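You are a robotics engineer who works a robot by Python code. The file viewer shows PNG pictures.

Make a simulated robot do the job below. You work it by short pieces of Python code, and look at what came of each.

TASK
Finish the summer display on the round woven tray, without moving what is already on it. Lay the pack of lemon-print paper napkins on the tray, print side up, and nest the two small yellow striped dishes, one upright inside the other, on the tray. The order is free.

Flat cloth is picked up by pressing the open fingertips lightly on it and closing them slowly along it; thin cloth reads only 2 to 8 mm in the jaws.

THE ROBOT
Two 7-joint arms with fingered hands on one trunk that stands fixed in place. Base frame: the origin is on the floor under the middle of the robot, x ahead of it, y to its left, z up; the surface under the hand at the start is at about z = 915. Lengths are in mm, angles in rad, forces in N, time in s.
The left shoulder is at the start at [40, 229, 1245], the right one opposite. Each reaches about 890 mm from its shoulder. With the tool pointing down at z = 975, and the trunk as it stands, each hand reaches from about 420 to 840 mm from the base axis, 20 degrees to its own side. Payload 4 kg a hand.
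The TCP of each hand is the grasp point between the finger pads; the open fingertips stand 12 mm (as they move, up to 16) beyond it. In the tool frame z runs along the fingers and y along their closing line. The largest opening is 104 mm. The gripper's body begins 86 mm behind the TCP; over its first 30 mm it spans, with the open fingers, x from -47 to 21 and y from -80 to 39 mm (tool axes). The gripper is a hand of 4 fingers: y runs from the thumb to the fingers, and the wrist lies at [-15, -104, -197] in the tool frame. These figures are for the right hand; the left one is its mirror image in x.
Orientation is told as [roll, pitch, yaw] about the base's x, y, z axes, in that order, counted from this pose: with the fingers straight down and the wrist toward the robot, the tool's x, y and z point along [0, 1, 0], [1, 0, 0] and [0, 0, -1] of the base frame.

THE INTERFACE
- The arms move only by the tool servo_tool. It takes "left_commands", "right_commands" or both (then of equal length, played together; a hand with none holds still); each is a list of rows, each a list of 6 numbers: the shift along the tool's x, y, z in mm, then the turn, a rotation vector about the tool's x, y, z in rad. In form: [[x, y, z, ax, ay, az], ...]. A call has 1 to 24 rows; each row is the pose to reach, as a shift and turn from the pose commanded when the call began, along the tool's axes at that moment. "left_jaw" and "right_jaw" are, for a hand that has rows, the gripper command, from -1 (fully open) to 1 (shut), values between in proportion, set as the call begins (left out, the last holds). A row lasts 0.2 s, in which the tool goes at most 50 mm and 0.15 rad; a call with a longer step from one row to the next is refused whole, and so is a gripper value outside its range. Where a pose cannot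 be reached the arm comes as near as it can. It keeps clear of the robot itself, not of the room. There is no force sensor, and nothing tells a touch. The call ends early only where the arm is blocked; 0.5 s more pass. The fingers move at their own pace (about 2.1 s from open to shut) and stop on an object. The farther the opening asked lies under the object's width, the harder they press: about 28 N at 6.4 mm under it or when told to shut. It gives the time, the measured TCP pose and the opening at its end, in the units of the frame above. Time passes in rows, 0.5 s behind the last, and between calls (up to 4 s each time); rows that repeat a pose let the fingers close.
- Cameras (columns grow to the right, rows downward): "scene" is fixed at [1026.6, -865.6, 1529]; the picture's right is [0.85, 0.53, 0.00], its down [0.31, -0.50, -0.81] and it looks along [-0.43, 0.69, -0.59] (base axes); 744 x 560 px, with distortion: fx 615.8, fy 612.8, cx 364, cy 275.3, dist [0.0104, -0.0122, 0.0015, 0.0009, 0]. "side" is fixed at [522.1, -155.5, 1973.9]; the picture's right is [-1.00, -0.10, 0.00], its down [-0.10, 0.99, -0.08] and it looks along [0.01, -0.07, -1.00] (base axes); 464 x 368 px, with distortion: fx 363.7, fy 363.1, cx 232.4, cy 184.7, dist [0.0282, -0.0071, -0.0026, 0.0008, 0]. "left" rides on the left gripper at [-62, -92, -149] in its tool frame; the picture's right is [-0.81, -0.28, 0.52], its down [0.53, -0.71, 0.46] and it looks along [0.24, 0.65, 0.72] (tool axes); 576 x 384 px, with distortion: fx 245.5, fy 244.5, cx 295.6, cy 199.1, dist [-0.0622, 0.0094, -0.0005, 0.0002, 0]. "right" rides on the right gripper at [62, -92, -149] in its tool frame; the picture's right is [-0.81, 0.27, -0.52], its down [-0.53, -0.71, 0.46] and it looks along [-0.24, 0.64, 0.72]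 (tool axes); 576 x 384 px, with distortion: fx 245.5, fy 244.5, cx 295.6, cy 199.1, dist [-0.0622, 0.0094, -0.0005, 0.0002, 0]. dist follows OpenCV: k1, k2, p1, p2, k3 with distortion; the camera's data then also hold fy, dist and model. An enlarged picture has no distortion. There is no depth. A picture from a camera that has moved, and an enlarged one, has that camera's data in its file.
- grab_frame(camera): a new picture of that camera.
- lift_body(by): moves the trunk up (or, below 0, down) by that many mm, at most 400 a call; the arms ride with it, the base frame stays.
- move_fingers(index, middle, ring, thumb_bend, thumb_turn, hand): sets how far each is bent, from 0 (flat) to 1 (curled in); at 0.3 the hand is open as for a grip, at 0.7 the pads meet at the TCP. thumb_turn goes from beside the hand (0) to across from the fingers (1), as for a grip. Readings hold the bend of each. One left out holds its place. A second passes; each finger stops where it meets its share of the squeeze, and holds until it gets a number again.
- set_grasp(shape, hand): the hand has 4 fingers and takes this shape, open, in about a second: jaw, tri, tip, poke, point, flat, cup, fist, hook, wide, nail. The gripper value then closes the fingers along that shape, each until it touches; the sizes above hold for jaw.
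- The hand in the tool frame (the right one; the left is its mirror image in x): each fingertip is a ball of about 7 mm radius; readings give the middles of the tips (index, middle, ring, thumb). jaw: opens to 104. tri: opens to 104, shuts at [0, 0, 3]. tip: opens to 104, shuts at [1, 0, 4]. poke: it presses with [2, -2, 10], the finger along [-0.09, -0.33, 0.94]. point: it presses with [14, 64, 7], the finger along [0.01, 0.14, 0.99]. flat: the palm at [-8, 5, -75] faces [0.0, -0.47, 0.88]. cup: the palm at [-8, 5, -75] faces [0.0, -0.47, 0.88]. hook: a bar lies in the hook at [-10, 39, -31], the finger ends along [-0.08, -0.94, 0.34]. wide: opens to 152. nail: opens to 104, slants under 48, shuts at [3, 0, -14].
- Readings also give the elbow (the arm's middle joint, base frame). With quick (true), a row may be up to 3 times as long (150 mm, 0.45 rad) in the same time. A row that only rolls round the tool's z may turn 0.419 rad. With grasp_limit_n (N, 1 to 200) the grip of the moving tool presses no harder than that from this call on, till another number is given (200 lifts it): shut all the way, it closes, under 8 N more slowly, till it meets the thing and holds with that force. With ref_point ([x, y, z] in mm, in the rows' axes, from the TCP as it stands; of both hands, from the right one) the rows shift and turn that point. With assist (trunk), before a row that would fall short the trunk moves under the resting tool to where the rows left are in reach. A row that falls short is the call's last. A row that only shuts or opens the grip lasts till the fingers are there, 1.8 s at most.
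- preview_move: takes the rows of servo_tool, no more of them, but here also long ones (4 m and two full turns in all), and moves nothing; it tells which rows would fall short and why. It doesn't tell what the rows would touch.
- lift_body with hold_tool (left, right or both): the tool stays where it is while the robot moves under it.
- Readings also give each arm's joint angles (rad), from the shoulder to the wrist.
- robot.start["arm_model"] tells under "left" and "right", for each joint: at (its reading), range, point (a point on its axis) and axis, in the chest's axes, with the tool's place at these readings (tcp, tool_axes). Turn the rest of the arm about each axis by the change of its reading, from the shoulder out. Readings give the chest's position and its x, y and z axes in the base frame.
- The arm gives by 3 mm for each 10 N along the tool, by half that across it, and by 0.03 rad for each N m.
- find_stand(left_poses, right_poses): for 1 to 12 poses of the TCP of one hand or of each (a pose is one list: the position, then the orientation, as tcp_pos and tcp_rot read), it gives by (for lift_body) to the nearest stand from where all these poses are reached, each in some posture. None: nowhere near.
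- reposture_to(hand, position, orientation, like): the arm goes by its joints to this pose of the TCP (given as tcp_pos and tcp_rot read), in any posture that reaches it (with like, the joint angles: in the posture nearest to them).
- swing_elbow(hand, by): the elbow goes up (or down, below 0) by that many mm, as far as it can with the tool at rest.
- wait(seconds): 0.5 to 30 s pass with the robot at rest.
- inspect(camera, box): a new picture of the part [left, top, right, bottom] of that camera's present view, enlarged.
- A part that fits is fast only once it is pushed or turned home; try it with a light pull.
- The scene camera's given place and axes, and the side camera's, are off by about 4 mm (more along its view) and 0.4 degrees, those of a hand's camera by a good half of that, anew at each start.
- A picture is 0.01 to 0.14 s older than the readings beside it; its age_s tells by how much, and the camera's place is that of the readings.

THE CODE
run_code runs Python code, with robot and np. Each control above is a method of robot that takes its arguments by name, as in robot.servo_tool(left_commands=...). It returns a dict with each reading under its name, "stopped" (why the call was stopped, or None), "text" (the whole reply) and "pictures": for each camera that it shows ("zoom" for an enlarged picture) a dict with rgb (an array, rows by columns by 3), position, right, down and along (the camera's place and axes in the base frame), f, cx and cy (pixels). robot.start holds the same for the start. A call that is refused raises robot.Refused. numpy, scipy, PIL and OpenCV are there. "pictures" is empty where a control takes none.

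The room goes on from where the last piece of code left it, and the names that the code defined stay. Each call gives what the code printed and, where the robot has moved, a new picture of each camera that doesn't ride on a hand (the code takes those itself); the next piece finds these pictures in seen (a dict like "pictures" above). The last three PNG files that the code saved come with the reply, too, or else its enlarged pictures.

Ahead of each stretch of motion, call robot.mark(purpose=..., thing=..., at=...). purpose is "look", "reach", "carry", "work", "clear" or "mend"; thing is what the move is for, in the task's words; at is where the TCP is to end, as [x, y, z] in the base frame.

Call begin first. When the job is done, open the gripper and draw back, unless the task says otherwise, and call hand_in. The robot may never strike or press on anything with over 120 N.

Request:
begin()

```text
The code runs in /workdir/runs/start0.
time: 0.0
left_tcp_pos: [601.0, 81.8, 1213.2]
left_tcp_rot: [0.002, 0.001, 0.001]
left_width: 103.6
left_shape: jaw
left_bend: [0.3, 0.3, 0.3, 0.3, 0.97]
left_fingertips: [[-6.1, 57.5, 2.5], [11.3, 59.1, 4.5], [27.9, 59.9, 0.2], [-0.1, -58.6, 2.7]]
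left_joint angles: [1.531, 0.405, -0.997, 1.67, 0.939, -1.836, 0.99]
left_elbow: [366.9, 342.7, 1248.8]
right_tcp_pos: [475.1, -426.3, 1189.8]
right_tcp_rot: [-0.003, 0.006, 0.004]
right_width: 103.4
right_shape: jaw
right_bend: [0.3, 0.3, 0.3, 0.3, 0.97]
right_fingertips: [[6.0, 58.4, 3.2], [-10.9, 59.1, 3.3], [-28.6, 58.9, -0.1], [-0.2, -59.4, 1.7]]
right_joint angles: [0.925, 1.384, -0.374, 2.007, 1.367, -1.559, 0.492]
right_elbow: [116.8, -565.9, 1224.4]
trunk travel left (down, up): [-450.0, 57.0]
chest position: [15.9, 0.6, 1245.0]
chest axes: [[0.9999, -0.0001, -0.0136], [0.0001, 1.0, 0.0], [0.0136, 0.0, 0.9999]]
at 0 s; pictures: scene, side
```

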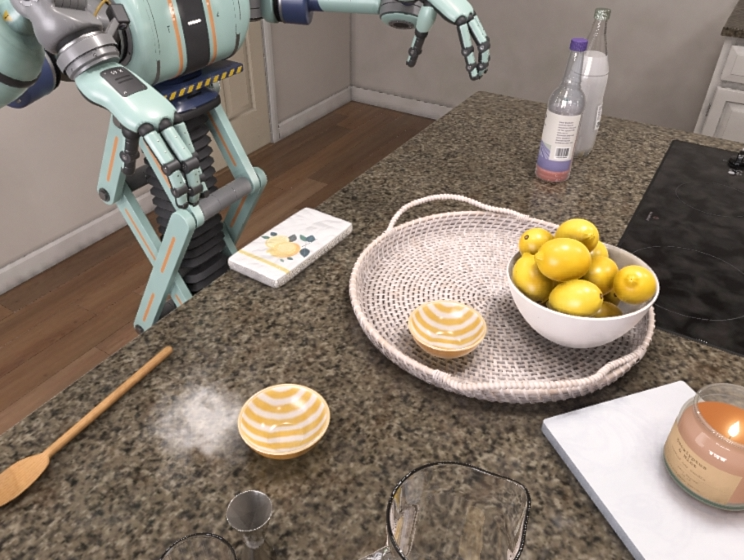

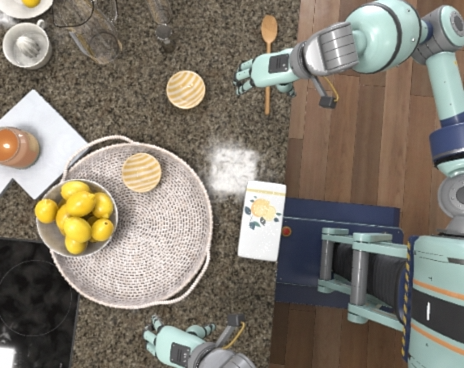

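```python
from PIL import Image
import json
print(robot.start.keys())
for k,v in robot.start['pictures'].items():
    print(k, {a:(b if a!='rgb' else b.shape) for a,b in v.items()})
print(robot.start['arm_model'])
Z={}
for name,cam,box in [('s_nap','scene',[215,185,375,305]),('s_d1','scene',[225,365,345,475]),('s_d2','scene',[390,280,510,380])]:
    r=robot.inspect(camera=cam,box=box)
    Z[name]=r['pictures']['zoom']
    print(name,{a:(b if a!='rgb' else b.shape) for a,b in Z[name].items()})
    Image.fromarray(Z[name]['rgb']).save(name+'.png')
```

```text
dict_keys(['stopped', 'text', 'time', 'left_tcp_pos', 'left_tcp_rot', 'left_width', 'left_shape', 'left_bend', 'left_fingertips', 'left_joint angles', 'left_elbow', 'right_tcp_pos', 'right_tcp_rot', 'right_width', 'right_shape', 'right_bend', 'right_fingertips', 'right_joint angles', 'right_elbow', 'trunk travel left (down, up)', 'chest position', 'chest axes', 'pictures', 'arm_model'])
scene {'position': array([1026.6, -865.6, 1529. ]), 'right': array([0.8501, 0.5266, 0.    ]), 'down': array([ 0.3089, -0.4987, -0.8098]), 'along': array([-0.4264,  0.6885, -0.5866]), 'f': 615.8, 'cx': 364.0, 'cy': 275.3, 'fy': 612.8, 'dist': array([ 0.0104, -0.0122,  0.0015,  0.0009,  0.    ]), 'model': 'radial', 'age_s': 0.107, 'rgb': (560, 744, 3)}
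right {'position': array([ 383.8, -364.8, 1339.1]), 'right': array([ 0.2799, -0.808 ,  0.5184]), 'down': array([-0.7141, -0.5362, -0.45  ]), 'along': array([ 0.6416, -0.2442, -0.7271]), 'f': 245.5, 'cx': 295.6, 'cy': 199.1, 'fy': 244.5, 'dist': array([-0.0622,  0.0094, -0.0005,  0.0002,  0.    ]), 'model': 'radial', 'age_s': 0.054, 'rgb': (384, 576, 3)}
left {'position': array([ 508.8,   19.7, 1361.1]), 'right': array([-0.274 , -0.8096, -0.5191]), 'down': array([-0.7144,  0.5327, -0.4537]), 'along': array([ 0.6439,  0.2465, -0.7243]), 'f': 245.5, 'cx': 295.6, 'cy': 199.1, 'fy': 244.5, 'dist': array([-0.0622,  0.0094, -0.0005,  0.0002,  0.    ]), 'model': 'radial', 'age_s': 0.052, 'rgb': (384, 576, 3)}
side {'position': array([ 522.1, -155.5, 1973.9]), 'right': array([-0.9953, -0.097 ,  0.    ]), 'down': array([-0.0967,  0.9925, -0.0753]), 'along': array([ 0.0073, -0.0749, -0.9972]), 'f': 363.7, 'cx': 232.4, 'cy': 184.7, 'fy': 363.1, 'dist': array([ 0.0282, -0.0071, -0.0026,  0.0008,  0.    ]), 'model': 'radial', 'age_s': 0.05, 'rgb': (368, 464, 3)}
{'left': {'at': [1.53083, 0.40492, -0.99571, 1.67045, 0.93969, -1.83661, 0.9889], 'range': [[-1.15192, 2.96706], [-0.40143, 2.56563], [-2.56563, 2.56563], [0.03491, 2.51327], [-2.86234, 2.86234], [-2.00713, 2.00713], [-3.00197, 3.00197]], 'point': [[23.1, 158.0, 0.7], [23.1, 228.9, 0.7], [118.0, 269.7, -1.8], [350.1, 341.2, 8.6], [404.4, 269.4, 63.5], [458.3, 96.3, 178.2], [492.6, 96.4, 135.2]], 'axis': [[0.0, -1.0, 0.0], [0.0263, 0.0, 0.9997], [-0.9188, -0.394, 0.0242], [0.1921, -0.4999, -0.8445], [-0.2516, 0.8067, -0.5347], [-0.6525, -0.5494, -0.5219], [-0.6236, -0.0019, 0.7817]], 'slides': [False, False, False, False, False, False, False], 'tcp': [568.2, 81.7, -16.1], 'tool_axes': [[-0.001, 1.0, 0.0016], [0.9996, 0.001, 0.0276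], [0.0276, 0.0017, -0.9996]]}, 'right': {'at': [0.92502, 1.38492, -0.37385, 2.00678, 1.36677, -1.55928, 0.49201], 'range': [[-1.15192, 2.96706], [-0.40143, 2.56563], [-2.56563, 2.56563], [0.03491, 2.51327], [-2.86234, 2.86234], [-2.00713, 2.00713], [-3.00197, 3.00197]], 'point': [[23.1, -157.9, 0.7], [23.1, -228.9, 0.7], [38.5, -330.4, -10.6], [100.0, -565.4, -20.5], [185.4, -543.5, 37.4], [335.1, -441.4, 152.1], [369.1, -441.4, 108.9]], 'axis': [[0.0, -1.0, 0.0], [-0.5909, 0.0, -0.8068], [0.1492, -0.9828, -0.1092], [-0.5224, -0.1721, 0.8352], [0.698, 0.4763, 0.5347], [0.3738, -0.8793, 0.2953], [0.6188, -0.0007, -0.7855]], 'slides': [False, False, False, False, False, False, False], 'tcp': [443.7, -426.7, -42.9], 'tool_axes': [[-0.003, 1.0, -0.0033], [0.9998, 0.0031, 0.0215], [0.0215, -0.0033, -0.9998]]}}
s_nap {'position': array([1026.6, -865.6, 1529. ]), 'right': array([0.8501, 0.5266, 0.    ]), 'down': array([ 0.3089, -0.4987, -0.8098]), 'along': array([-0.4264,  0.6885, -0.5866]), 'f': 2862.7, 'cx': 692.9, 'cy': 423.9, 'age_s': 0.107, 'rgb': (564, 744, 3)}
s_d1 {'position': array([1026.6, -865.6, 1529. ]), 'right': array([0.8501, 0.5266, 0.    ]), 'down': array([ 0.3089, -0.4987, -0.8098]), 'along': array([-0.4264,  0.6885, -0.5866]), 'f': 3155.0, 'cx': 776.5, 'cy': -461.3, 'age_s': 0.107, 'rgb': (564, 744, 3)}
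s_d2 {'position': array([1026.6, -865.6, 1529. ]), 'right': array([0.8501, 0.5266, 0.    ]), 'down': array([ 0.3089, -0.4987, -0.8098]), 'along': array([-0.4264,  0.6885, -0.5866]), 'f': 3461.3, 'cx': -110.8, 'cy': -26.3, 'age_s': 0.107, 'rgb': (564, 744, 3)}
at 0 s; pictures: s_nap.png, s_d1.png, s_d2.png
```

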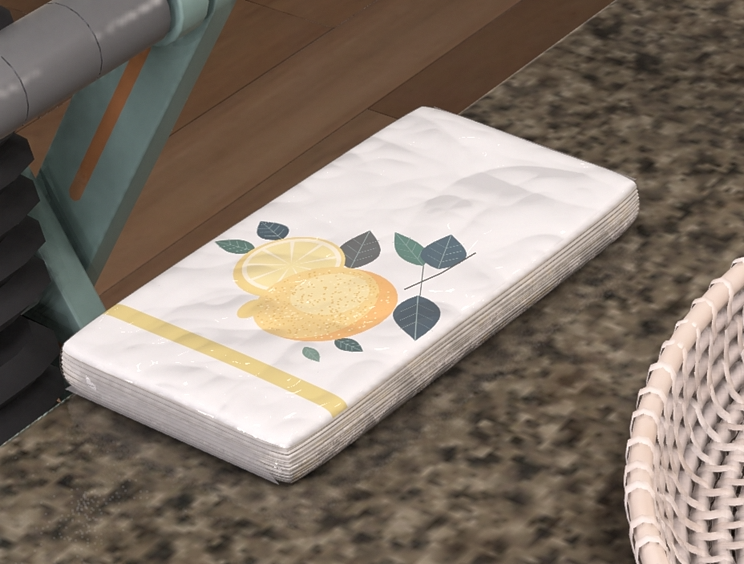

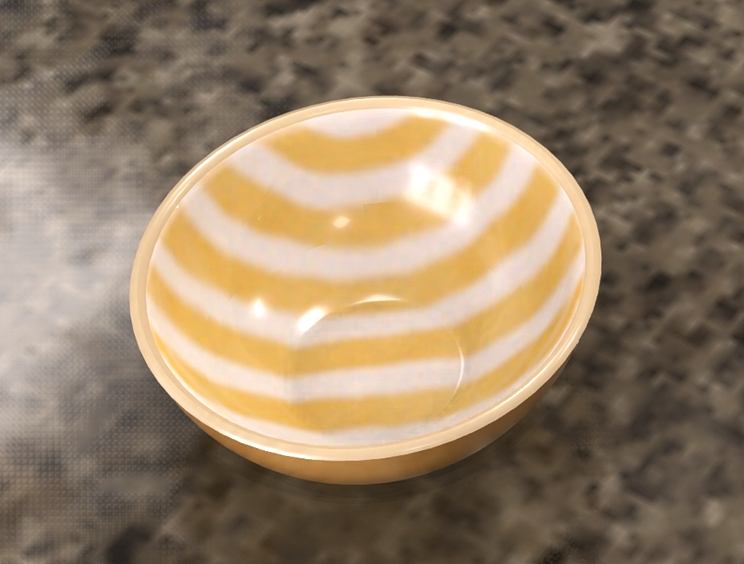

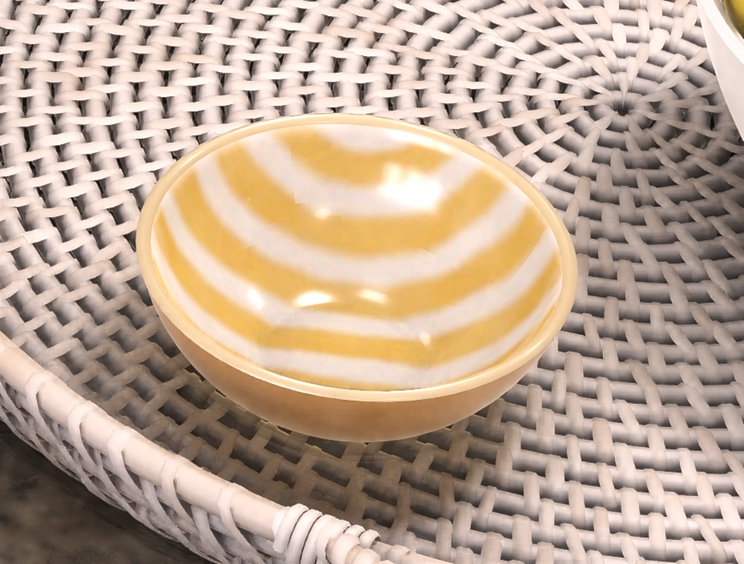

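```python
for name,cam,box in [('t_nap','side',[205,170,325,270]),('t_d','side',[110,60,230,200]),('t_tray','side',[20,120,240,320])]:
    r=robot.inspect(camera=cam,box=box)
    Z[name]=r['pictures']['zoom']
    print(name,{a:(b if a!='rgb' else b.shape) for a,b in Z[name].items()})
    Image.fromarray(Z[name]['rgb']).save(name+'.png')
```

```text
t_nap {'position': array([ 522.1, -155.5, 1973.9]), 'right': array([-0.9953, -0.097 ,  0.    ]), 'down': array([-0.0967,  0.9925, -0.0753]), 'along': array([ 0.0073, -0.0749, -0.9972]), 'f': 1357.7, 'cx': 110.7, 'cy': 54.7, 'age_s': 0.05, 'rgb': (374, 464, 3)}
t_d {'position': array([ 522.1, -155.5, 1973.9]), 'right': array([-0.9953, -0.097 ,  0.    ]), 'down': array([-0.0967,  0.9925, -0.0753]), 'along': array([ 0.0073, -0.0749, -0.9972]), 'f': 973.9, 'cx': 398.7, 'cy': 332.4, 'age_s': 0.05, 'rgb': (374, 464, 3)}
t_tray {'position': array([ 522.1, -155.5, 1973.9]), 'right': array([-0.9953, -0.097 ,  0.    ]), 'down': array([-0.0967,  0.9925, -0.0753]), 'along': array([ 0.0073, -0.0749, -0.9972]), 'f': 679.6, 'cx': 421.9, 'cy': 120.7, 'age_s': 0.05, 'rgb': (374, 464, 3)}
at 0 s; pictures: t_nap.png, t_d.png, t_tray.png
```

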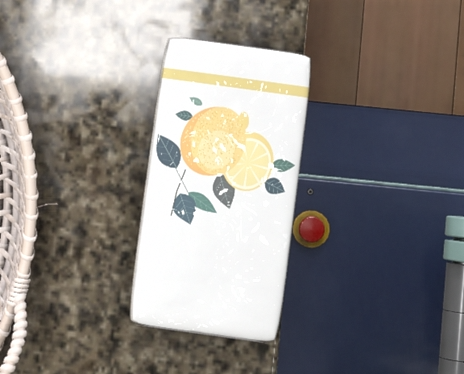

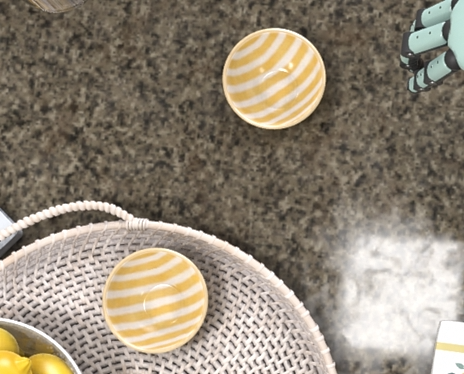

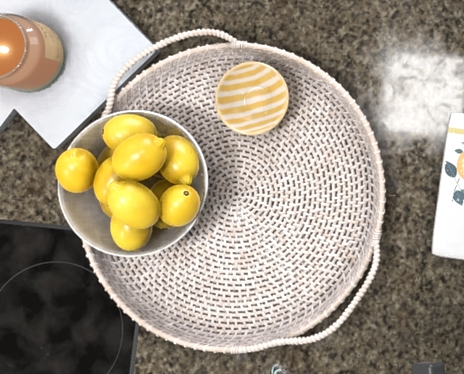

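```python
for c in ['left','right']:
    r=robot.grab_frame(camera=c)
    Z[c+'0']=r['pictures'][c]
    Image.fromarray(Z[c+'0']['rgb']).resize((1152,768),Image.LANCZOS).save(c+'0.png')
r=robot.inspect(camera='scene',box=[335,180,675,420]); Z['s_tray']=r['pictures']['zoom']; Image.fromarray(Z['s_tray']['rgb']).save('s_tray.png')
```

```text
at 0 s; pictures: left0.png, right0.png, s_tray.png
```

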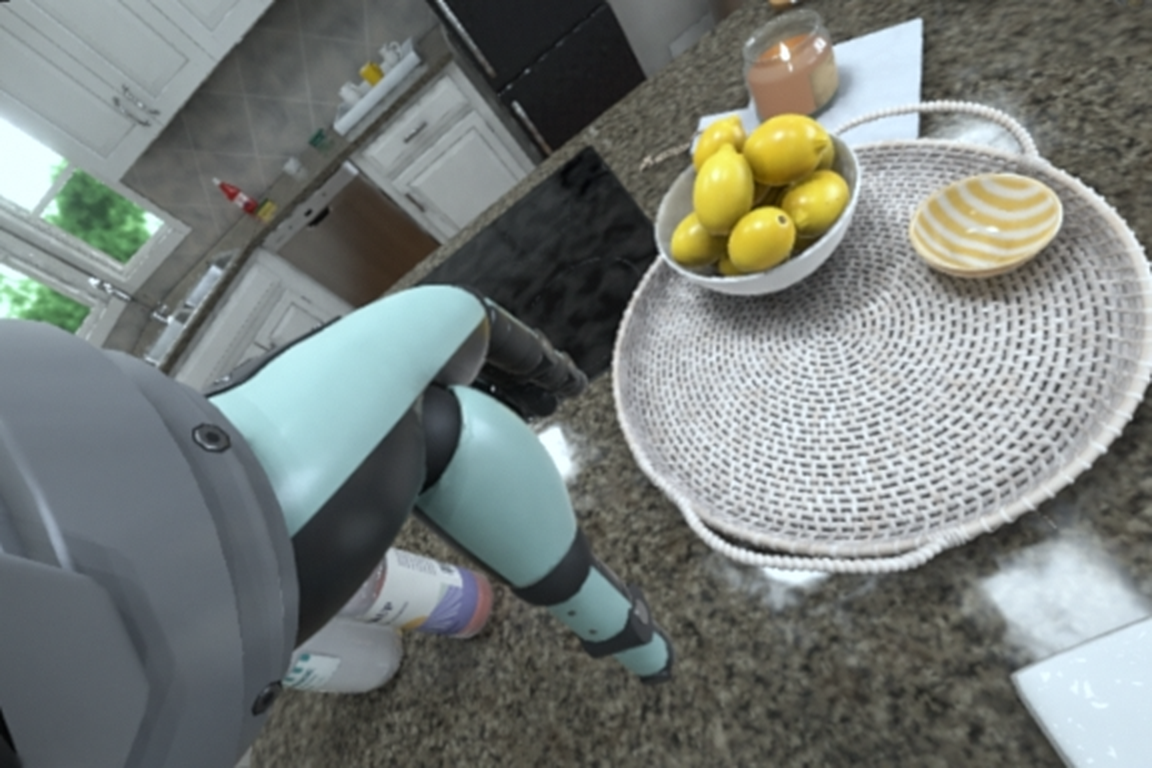

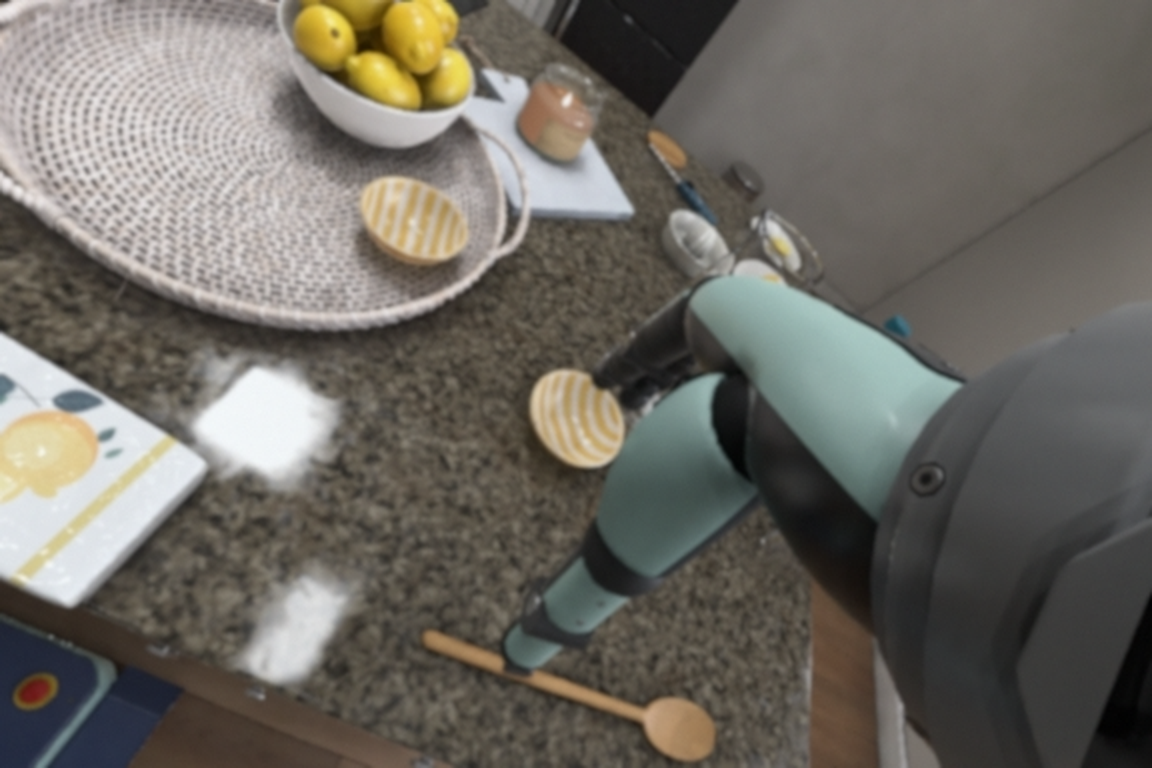

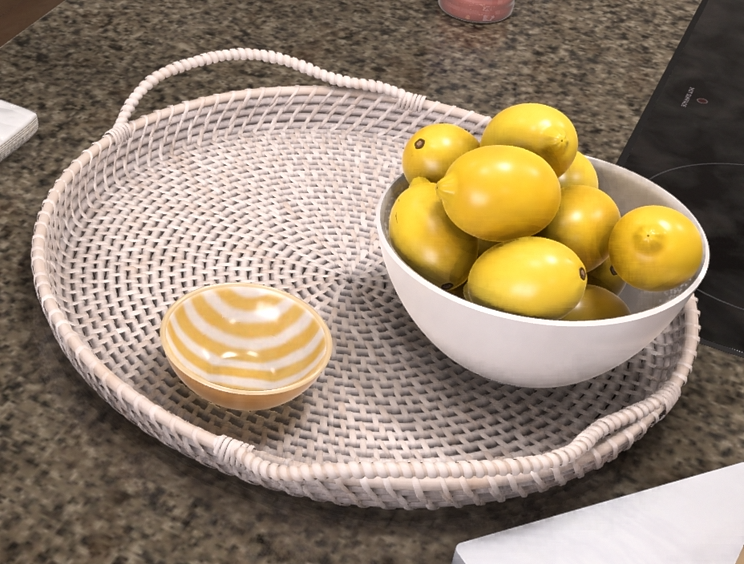

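```python
import cv2
from scipy.optimize import least_squares
from scipy.spatial.transform import Rotation as Rot
def KD(p):
    K=np.array([[p['f'],0,p['cx']],[0,p.get('fy',p['f']),p['cy']],[0,0,1.]])
    D=np.array(p.get('dist',np.zeros(5)),float)
    return K,D
def ray(p,uv):
    K,D=KD(p)
    n=cv2.undistortPoints(np.array([[uv]],float),K,D)[0,0]
    d=n[0]*np.array(p['right'])+n[1]*np.array(p['down'])+np.array(p['along'])
    return np.array(p['position'],float),d/np.linalg.norm(d)
def onz(p,uv,z):
    o,d=ray(p,uv); return o+d*(z-o[2])/d[2]
def proj(p,X):
    X=np.atleast_2d(np.array(X,float)); K,D=KD(p)
    R=np.array([p['right'],p['down'],p['along']])
    Y=(X-p['position'])@R.T
    return cv2.projectPoints(Y,np.zeros(3),np.zeros(3),K,D)[0][:,0]
def tri(obs):
    A=np.zeros((3,3));b=np.zeros(3);rs=[]
    for p,uv in obs:
        o,d=ray(p,uv);M=np.eye(3)-np.outer(d,d);A+=M;b+=M@o;rs.append((o,M))
    X=np.linalg.solve(A,b)
    return X,[round(float(np.linalg.norm(M@(X-o))),1) for o,M in rs]
np.set_printoptions(precision=1,suppress=True)
for n,a,b in [('A',(290,448),(168,39)),('B',(62,345),(310,56)),('C',(425,105),(277,341)),('D',(637,183),(131,321))]:
    print(n,tri([(Z['s_nap'],a),(Z['t_nap'],b)]))
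print('A3',tri([(Z['s_nap'],(290,448)),(Z['t_nap'],(168,39)),(Z['right0'],(207/2,466/2))]))
print('D3',tri([(Z['s_nap'],(637,183)),(Z['t_nap'],(131,321)),(Z['left0'],(1012/2,675/2))]))
print('lemonstem',tri([(Z['s_tray'],(420,143)),(Z['t_tray'],(186,193)),(Z['left0'],(782/2,220/2)),(Z['right0'],(335/2,34/2))]))
print('traycentre',tri([(Z['s_d2'],(622,107)),(Z['t_tray'],(241,201)),(Z['left0'],(826/2,336/2))]))
for name,cam,box in [('t_d1','side',[156,62,216,118]),('t_d2','side',[112,145,172,201])]:
    r=robot.inspect(camera=cam,box=box)
    Z[name]=r['pictures']['zoom']
    Image.fromarray(Z[name]['rgb']).save(name+'.png')
```

```text
A (array([ 484.5, -252. ,  933.9]), [3.3, 3.3])
B (array([ 375.6, -248.9,  936.5]), [2.6, 2.6])
C (array([381.3, -31.4, 934.1]), [2.8, 2.8])
D (array([491.4, -36.3, 933.8]), [4.1, 4.1])
A3 (array([ 485.7, -252.7,  935.2]), [3.7, 3.2, 1.5])
D3 (array([493.3, -33.7, 932.1]), [7.1, 1.5, 5.8])
lemonstem (array([ 833.9,  -95.7, 1052. ]), [6.1, 2.4, 5.2, 3.6])
traycentre (array([796.5, -85.3, 915.9]), [4.9, 1.6, 4.3])
at 0 s; pictures: t_d1.png, t_d2.png
```

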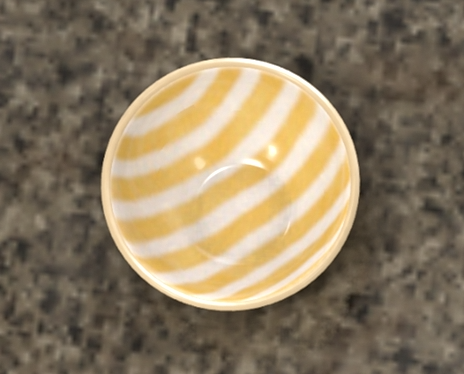

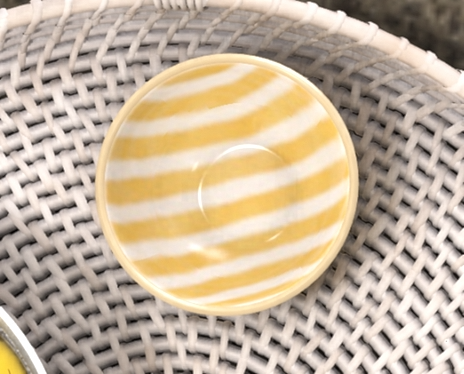

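```python
for name,cam,box in [('r_d1','right',[245,170,335,245]),('r_d2','right',[165,75,255,145]),('l_d2','left',[445,75,545,150])]:
    r=robot.inspect(camera=cam,box=box)
    Z[name]=r['pictures']['zoom']
    print(name,{a:(b if a!='rgb' else b.shape) for a,b in Z[name].items()})
    Image.fromarray(Z[name]['rgb']).save(name+'.png')
```

```text
r_d1 {'position': array([ 383.8, -364.8, 1339.1]), 'right': array([ 0.3, -0.8,  0.5]), 'down': array([-0.7, -0.5, -0.5]), 'along': array([ 0.6, -0.2, -0.7]), 'f': 1246.7, 'cx': 316.5, 'cy': 148.6, 'age_s': 0.054, 'rgb': (384, 576, 3)}
r_d2 {'position': array([ 383.8, -364.8, 1339.1]), 'right': array([ 0.3, -0.8,  0.5]), 'down': array([-0.7, -0.5, -0.5]), 'along': array([ 0.6, -0.2, -0.7]), 'f': 1271.5, 'cx': 743.2, 'cy': 666.8, 'age_s': 0.054, 'rgb': (384, 576, 3)}
l_d2 {'position': array([ 508.8,   19.7, 1361.1]), 'right': array([-0.3, -0.8, -0.5]), 'down': array([-0.7,  0.5, -0.5]), 'along': array([ 0.6,  0.2, -0.7]), 'f': 1129.8, 'cx': -682.1, 'cy': 616.1, 'age_s': 0.052, 'rgb': (384, 576, 3)}
at 0 s; pictures: r_d1.png, r_d2.png, l_d2.png
```

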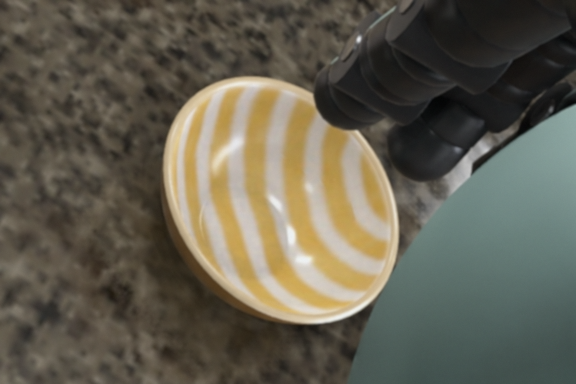

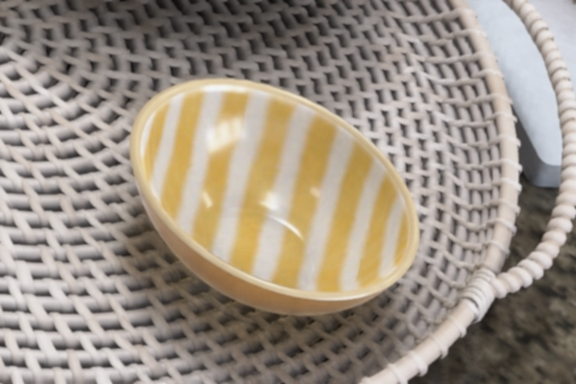

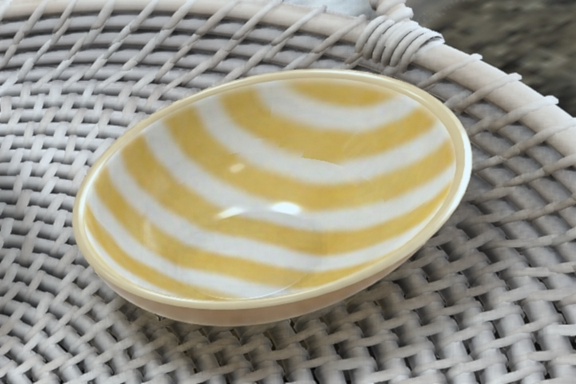

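```python
S0=robot.start
R0=np.array([[0,1,0],[1,0,0],[0,0,-1.]]).T
def Rm(rpy): return Rot.from_euler('xyz',rpy).as_matrix()@R0
def tips(s,h):
    return np.array(s[h+'_tcp_pos'])+np.array(s[h+'_fingertips'])@Rm(s[h+'_tcp_rot']).T
from PIL import ImageDraw
def show(p,name,pts=None,scale=1,lines=None):
    im=Image.fromarray(p['rgb']); im=im.resize((int(im.width*scale),int(im.height*scale)),Image.LANCZOS); d=ImageDraw.Draw(im)
    if pts is not None:
        for u,v in proj(p,pts):
            u=(u+.5)*scale-.5;v=(v+.5)*scale-.5
            d.ellipse([u-2,v-2,u+2,v+2],outline='red')
    if lines is not None:
        for L in lines:
            uv=(proj(p,L)+.5)*scale-.5
            d.line([tuple(x) for x in uv],fill='red',width=1)
    im.save(name+'.png')
for name,cam,box,h in [('s_rh','scene',[85,90,235,220],'right'),('s_lh','scene',[390,0,510,95],'left'),('t_rh','side',[220,40,340,125],'right')]:
    r=robot.inspect(camera=cam,box=box)
    Z[name]=r['pictures']['zoom']
    show(Z[name],name,tips(S0,h))
    print(proj(Z[name],tips(S0,h)))
```

```text
[[569.2 445.6]
 [526.6 472.3]
 [475.6 488.5]
 [247.7 345. ]]
[[535.3 441.3]
 [565.  432.2]
 [592.9 400.9]
 [168.4 367.7]]
[[ 73.4 223.1]
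 [ 74.9 194.2]
 [ 78.1 161.9]
 [280.8 230. ]]
at 0 s; pictures: s_rh.png, s_lh.png, t_rh.png
```

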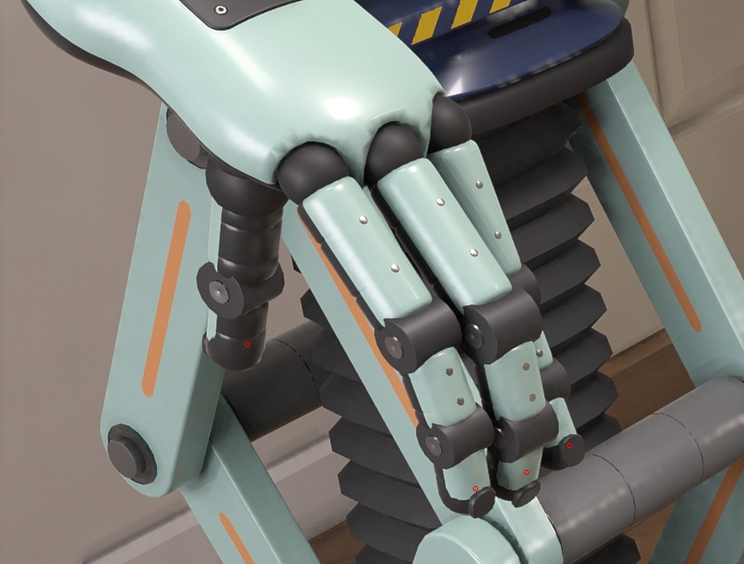

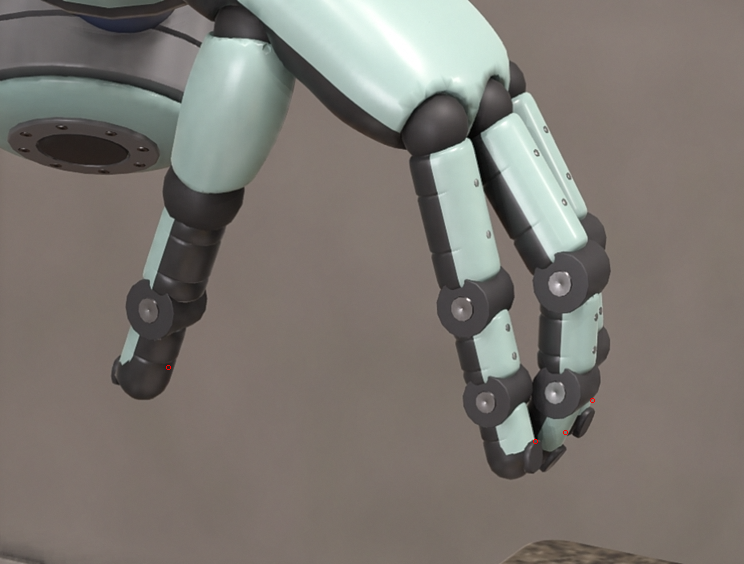

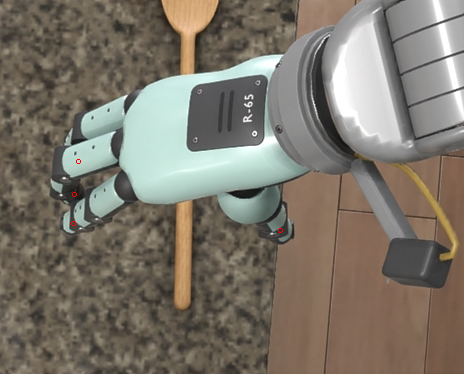

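```python
from scipy.ndimage import map_coordinates, gaussian_filter
def camof(n): return {'s':'scene','t':'side','l':'left','r':'right'}[n[0]]
def adj(p,c):
    q=dict(p); Rr=Rot.from_rotvec(c[3:6]).as_matrix()
    q['position']=np.array(p['position'])+c[:3]
    for k in ['right','down','along']: q[k]=Rr@np.array(p[k])
    return q
rim={'d1':{'s_d1':[(130,302),(398,96),(602,256),(335,461),(180,403),(556,373),(186,177),(540,141)],
           't_d1':[(101,186),(230,57),(360,184),(232,311)],
           'r_d1':[(163,168),(247,76),(399,235),(310,324),(202,265)]},
     'd2':{'s_d2':[(136,243),(333,113),(578,276),(385,401)],
           't_d2':[(95,188),(227,53),(359,184),(227,316)],
           'r_d2':[(131,140),(215,78),(419,235),(325,300)],
           'l_d2':[(73,215),(330,69),(472,158),(215,309)]}}
pts={'A':[('s_nap',(290,448)),('t_nap',(168,39)),('right0',(207/2-.25,466/2-.25))],
'B':[('s_nap',(62,345)),('t_nap',(310,56))],
'C':[('s_nap',(425,105)),('t_nap',(277,341))],
'D':[('s_nap',(637,183)),('t_nap',(131,321)),('left0',(1012/2-.25,675/2-.25))],
'stem':[('s_tray',(420,143)),('t_tray',(186,193)),('left0',(782/2-.25,220/2-.25)),('right0',(335/2-.25,34/2-.25))],
'tc':[('s_d2',(622,107)),('t_tray',(241,201)),('left0',(826/2-.25,336/2-.25))],
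'btn':[('t_nap',(311,229)),('right0',(36/2-.25,692/2-.25))]}
tR=tips(S0,'right');tL=tips(S0,'left')
known=[('s_rh',(234,350),tR[3]),('s_rh',(462,492),tR[2]),('s_lh',(143,375),tL[3]),('s_lh',(509,455),tL[0]),('t_rh',(71,224),tR[0])]
cams=['scene','side','left','right']
pn=list(pts)
def unpack(x):
    C={c:x[6*i:6*i+6] for i,c in enumerate(cams)}
    P={n:x[24+3*i:27+3*i] for i,n in enumerate(pn)}
    k=24+3*len(pn)
    return C,P,{'d1':x[k:k+3],'d2':x[k+3:k+6]},x[k+6]
def dist_ray(p,uv,X):
    o,d=ray(p,uv); v=X-o; e=v-d*(v@d); return np.array([e@p['right'],e@p['down']])
def res(x):
    C,P,Dd,rad=unpack(x); out=[]
    for c in cams:
        s=1 if c in('scene','side') else .6
        out+=list(C[c][:3]/(3*s))+list(C[c][3:]/(0.005*s))
    for n in pn:
        for im,uv in pts[n]: out+=list(dist_ray(adj(Z[im],C[camof(im)]),uv,P[n])/1.5)
    for im,uv,X in known: out+=list(dist_ray(adj(Z[im],C[camof(im)]),uv,X)/2)
    for dn in rim:
        for im,uvs in rim[dn].items():
            q=adj(Z[im],C[camof(im)])
            for uv in uvs:
                X=onz(q,uv,Dd[dn][2]); out.append((np.linalg.norm(X[:2]-Dd[dn][:2])-rad)/.7)
    return np.array(out)
x0=np.concatenate([np.zeros(24)]+[tri([(Z[i],uv) for i,uv in pts[n]])[0] for n in pn]+[[680,-480,955],[780,-250,960],[54]])
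sol=least_squares(res,x0,x_scale='jac'); C,P,Dd,rad=unpack(sol.x)
np.set_printoptions(precision=3)
print(C); np.set_printoptions(precision=1); print(P,Dd,rad); print(np.round(sol.fun,1))
```

```text
{'scene': array([ 3.284, -0.   ,  1.87 ,  0.003, -0.004, -0.002]), 'side': array([-1.08 , -0.288, -2.09 ,  0.001, -0.002, -0.002]), 'left': array([-1.92 , -2.038,  2.632, -0.004,  0.   , -0.002]), 'right': array([-1.809,  0.237,  0.786,  0.   ,  0.003, -0.001])}
{'A': array([ 486.6, -249.7,  932.2]), 'B': array([ 378.7, -246. ,  936.2]), 'C': array([385.3, -29. , 934.7]), 'D': array([495.5, -34.1, 934.6]), 'stem': array([ 835.5,  -96. , 1052.6]), 'tc': array([799.1, -86.3, 917.8]), 'btn': array([257.3, -86.6, 199.1])} {'d1': array([ 688.3, -488.7,  956.9]), 'd2': array([ 784.8, -239.6,  967. ])} 55.032450554446946
[ 1.1 -0.   0.6  0.5 -0.8 -0.4 -0.4 -0.1 -0.7  0.2 -0.4 -0.3 -1.1 -1.1
  1.5 -1.5  0.1 -0.7 -1.   0.1  0.4  0.   1.  -0.2 -0.4  0.7  0.8 -0.3
 -0.3 -1.4 -0.2 -0.  -0.1  0.1 -0.3  0.  -0.2  0.1  0.6 -0.   0.3 -0.3
  0.2  0.2  0.1  0.3  0.4  0.5  0.1 -0.4  0.1 -0.1 -0.9 -0.8 -1.5 -1.9
 -1.   1.8 -0.2 -0.1 -0.3  0.3 -0.7 -0.6 -0.8 -0.3  0.2 -0.1 -0.1 -0.7
  0.7 -0.8  0.4  0.3 -0.4  0.4  0.   0.2 -0.2  0.2 -0.   0.5  0.1  0.1
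  0.4  0.3 -0.5  0.1 -0.4  0.3  0.5 -0.5  0.1  0.1  0.5 -0.1 -0.2 -1.1
  0.3 -0.3  0.1 -0.1 -0.6 -0.8  0.1]
at 0 s; pictures: none, as the robot has not moved
```

```python
A_={n:adj(Z[n],C[camof(n)]) for n in Z}
def fitcircle(obs,x0):
    def f(x):
        return [np.linalg.norm(onz(A_[im],uv,x[2])[:2]-x[:2])-x[3] for im,uvs in obs.items() for uv in uvs]
    s=least_squares(f,x0); return s.x,np.round(s.fun,1)
trayc=fitcircle({'s_tray':[(38,240),(75,163),(200,98),(300,90),(460,112),(55,315),(130,393),(200,436),(692,330)],'t_tray':[(381,200),(345,92),(260,45),(110,293),(220,349),(330,311),(170,56)],'left0':[(617/2,370/2),(660/2,485/2),(1100/2,455/2),(1100/2,203/2),(900/2,143/2)]},[799,-86,965,235])
print('tray',trayc)
bowl=fitcircle({'s_tray':[(376,218),(709,258),(560,325),(440,290),(660,313),(650,180)],'t_tray':[(57,185),(208,183),(132,110),(133,257)]},[950,-80,1020,110])
print('bowl',bowl)
for z in (915,):
    print('edge',[onz(A_['s_nap'],uv,z) for uv in [(0,447),(60,403),(470,108),(615,0)]],[onz(A_['t_nap'],uv,z) for uv in [(308,0),(274,372)]])
print('edge2',[onz(A_['t_rh'],uv,915) for uv in [(298,0),(270,370)]])
print('Abottom',onz(A_['s_nap'],(288,484),915),onz(A_['s_nap'],(65,385),915),onz(A_['s_nap'],(638,215),915))
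def circ(c,r,z,n=60):
    t=np.linspace(0,2*np.pi,n+1); return np.c_[c[0]+r*np.cos(t),c[1]+r*np.sin(t),np.full(n+1,z)]
tc=trayc[0]
show(A_['s_tray'],'o1',lines=[circ(tc,tc[3],tc[2]),circ(tc,210,922),circ(bowl[0],bowl[0][3],bowl[0][2])],scale=1.5)
d1=Dd['d1'];d2=Dd['d2']
show(A_['s_d1'],'o2',lines=[circ(d1,55,d1[2]),circ(d1,50,d1[2]-15),circ(d1,40,d1[2]-29),circ(d1,20,d1[2]-36)],scale=1.5)
show(A_['s_d2'],'o3',lines=[circ(d2,55,d2[2]),circ(d2,50,d2[2]-15),circ(d2,40,d2[2]-29),circ(d2,20,d2[2]-36)],scale=1.5)
```

```text
tray (array([802.4, -94.9, 952. , 227. ]), array([-0.4,  0.7,  4. , -1.3, -1.2, -0.3, -1.8,  0.3,  0.3, -3.9,  0.5,
        1.6,  2. , -0.5, -0.3,  3.4, -2.3,  1.3,  2.1, -1.2, -3.1]))
bowl (array([ 920.9, -101.9, 1024.1,  103.4]), array([-0.1, -0.1, -0.1,  1.7, -1.4,  0. ,  2.5,  0.7, -1.8, -1.3]))
edge [array([ 381. , -285.3,  915. ]), array([ 380.9, -253. ,  915. ]), array([382.3,   7. , 915. ]), array([381. , 124.4, 915. ])] [array([ 380.9, -291.7,  915. ]), array([382.6,  -3.2, 915. ])]
edge2 [array([ 381.1, -701.9,  915. ]), array([ 378.4, -410.4,  915. ])]
Abottom [ 483.1 -247.6  915. ] [ 374.6 -243.3  915. ] [491.  -28.3 915. ]
at 0 s; pictures: o1.png, o2.png, o3.png
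```

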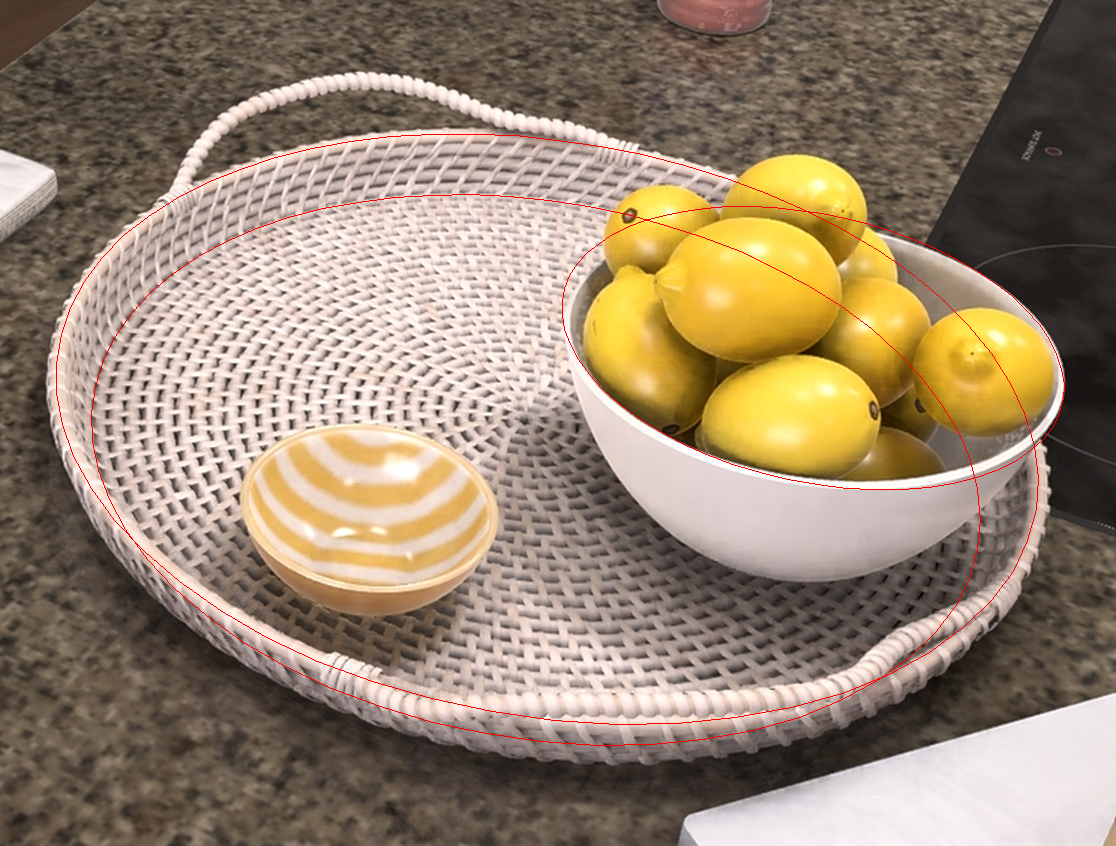

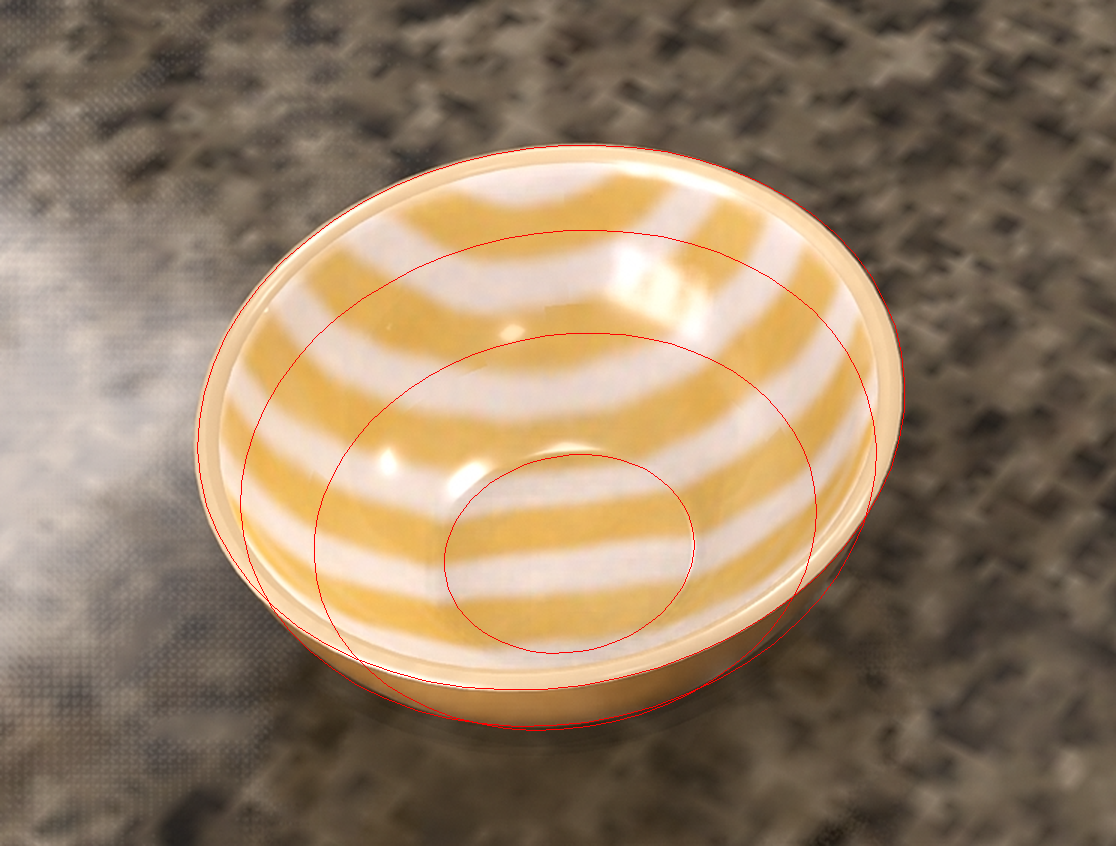

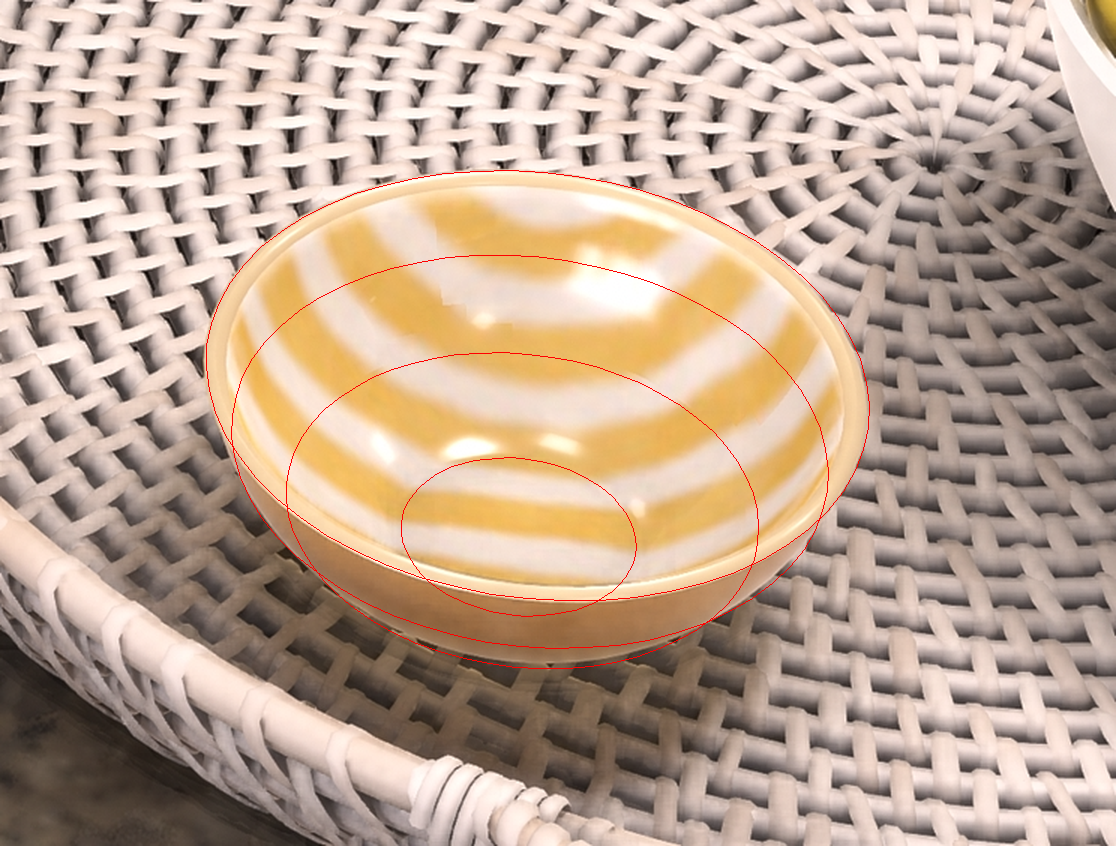

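```python
from scipy.interpolate import PchipInterpolator, CubicSpline
ST=dict(S0)
def upd(r):
    global ST
    ST={**ST,**{k:v for k,v in r.items() if k.startswith(('left_','right_','chest','trunk','time'))}}
    return r
def pose(h): return np.array(ST[h+'_tcp_pos'],float),np.array(ST[h+'_tcp_rot'],float)
def torows(h,poses,base=None):
    p0,r0=base if base is not None else pose(h); M=Rm(r0); rows=[]
    for p,r in poses:
        rows.append([float(v) for v in np.r_[M.T@(np.array(p)-p0),Rot.from_matrix(M.T@Rm(r)).as_rotvec()]])
    return rows
def path(wps,n,ease=True):
    W=np.array([np.r_[p,r] for p,r in wps],float)
    d=np.r_[0,np.cumsum(np.maximum(np.linalg.norm(np.diff(W[:,:3],axis=0),axis=1),300*np.linalg.norm(np.diff(W[:,3:],axis=0),axis=1)))]
    f=PchipInterpolator(d,W,axis=0)
    t=np.arange(1,n+1)/n
    s=(0.5*t+0.5*(3*t*t-2*t**3)) if ease else t
    return [(w[:3],w[3:]) for w in f(s*d[-1])]
def steps(h,poses):
    Pp=np.array([pose(h)[0]]+[p for p,r in poses]); return np.linalg.norm(np.diff(Pp,axis=0),axis=1)
for h in ['left','right']:
    r=robot.preview_move(**{h+'_commands':torows(h,[([436,-140,1000],[0,0,-.04]),([436,-140,929],[0,0,-.04]),([450,-135,1030],[0,0,-.04]),([715,-52,1030],[0,0,-.43]),([715,-52,938],[0,0,-.43]),([700,-40,1100],[0,0,-.43])])})
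    print(h,r['text'])
for yaw in (0,-.2,.2):
    r=robot.preview_move(right_commands=torows('right',[([688,-484,1020],[0,0,yaw]),([688,-484,955],[0,0,yaw]),([688,-484,1060],[0,0,yaw]),([785,-235,1060],[0,0,yaw]),([785,-235,975],[0,0,yaw])]))
    print(yaw,r['text'])
print(tri([(A_['s_tray'],(250,53)),(A_['t_tray'],(343,316))]))
```

```text
left every row is in reach
left fingertips at the last pose, as now bent (base frame): [[749.0, -69.0, 1098.0], [757.0, -54.0, 1097.0], [765.0, -39.0, 1101.0], [645.0, -15.0, 1098.0]]
right every row is in reach
right fingertips at the last pose, as now bent (base frame): [[754.0, -59.0, 1097.0], [748.0, -75.0, 1096.0], [741.0, -90.0, 1100.0], [645.0, -16.0, 1097.0]]
0 every row is in reach
right fingertips at the last pose, as now bent (base frame): [[842.0, -229.0, 972.0], [843.0, -246.0, 971.0], [843.0, -263.0, 975.0], [725.0, -235.0, 973.0]]
-0.2 every row is in reach
right fingertips at the last pose, as now bent (base frame): [[842.0, -241.0, 972.0], [840.0, -258.0, 971.0], [836.0, -274.0, 975.0], [726.0, -224.0, 973.0]]
0.2 every row is in reach
right fingertips at the last pose, as now bent (base frame): [[840.0, -218.0, 972.0], [844.0, -234.0, 971.0], [847.0, -251.0, 975.0], [726.0, -247.0, 973.0]]
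(array([627. ,  66.7, 983.2]), [13.1, 13.1])
at 0 s; pictures: scene, side
```

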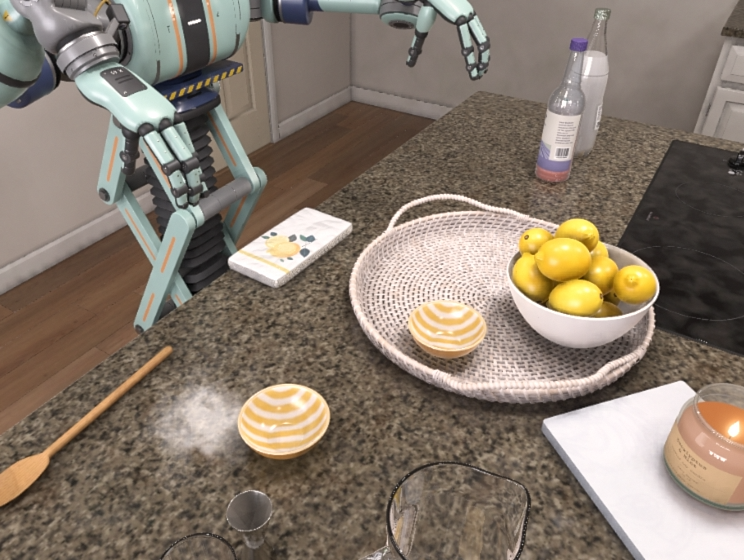

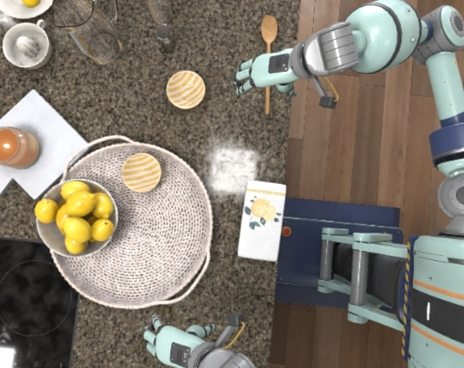

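```python
def brief(r,h):
    upd(r); print('stopped',r['stopped'],'t',r['time']); 
    for k in ['tcp_pos','tcp_rot','width','bend','fingertips','elbow','joint angles']: print(' ',k,r[h+'_'+k])
def go(h,wps,n,jaw=None,hold=0,**kw):
    ps=path([pose(h)]+wps,n); ps+= [ps[-1]]*hold
    assert steps(h,ps).max()<49,steps(h,ps)
    a={h+'_commands':torows(h,ps)}
    if jaw is not None: a[h+'_jaw']=jaw
    r=robot.servo_tool(**a,**kw); brief(r,h); return r
robot.mark(purpose='reach',thing='pack of lemon-print paper napkins',at=[436,-145,929])
r=robot.set_grasp(shape='wide',hand='left'); brief(r,'left')
r=go('left',[([455,-120,1060],[0,0,-.035]),([436,-145,975],[0,0,-.04])],11,jaw=-.76)
p=robot.grab_frame(camera='left')['pictures']['left']; Z['left1']=p
NP=np.array([P[k] for k in 'ABCDA'])
show(adj(p,np.zeros(6)),'left1',pts=tips(ST,'left'),lines=[NP],scale=2)
```

```text
stopped None t 0.9
  tcp_pos [600.9, 82.4, 1212.9]
  tcp_rot [0.002, 0.001, 0.001]
  width 148.8
  bend [0.14, 0.18, 0.16, 0.0, 1.0]
  fingertips [[-6.2, 82.3, -12.7], [10.1, 80.0, -11.2], [27.8, 80.4, -13.2], [0.0, -82.6, -13.9]]
  elbow [366.8, 343.0, 1248.2]
  joint angles [1.531, 0.407, -0.995, 1.672, 0.939, -1.838, 0.988]
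stopped None t 4.2
  tcp_pos [435.8, -144.0, 976.0]
  tcp_rot [0.003, -0.003, -0.041]
  width 133.2
  bend [0.21, 0.22, 0.2, 0.0, 1.0]
  fingertips [[-5.8, 73.6, -6.2], [11.4, 73.7, -6.4], [28.5, 74.8, -8.9], [0.0, -74.9, -7.0]]
  elbow [377.2, 183.8, 1188.8]
  joint angles [1.415, -0.044, -1.642, 1.812, 0.761, -1.707, 1.784]
at 4 s; pictures: scene, side, left1.png
```

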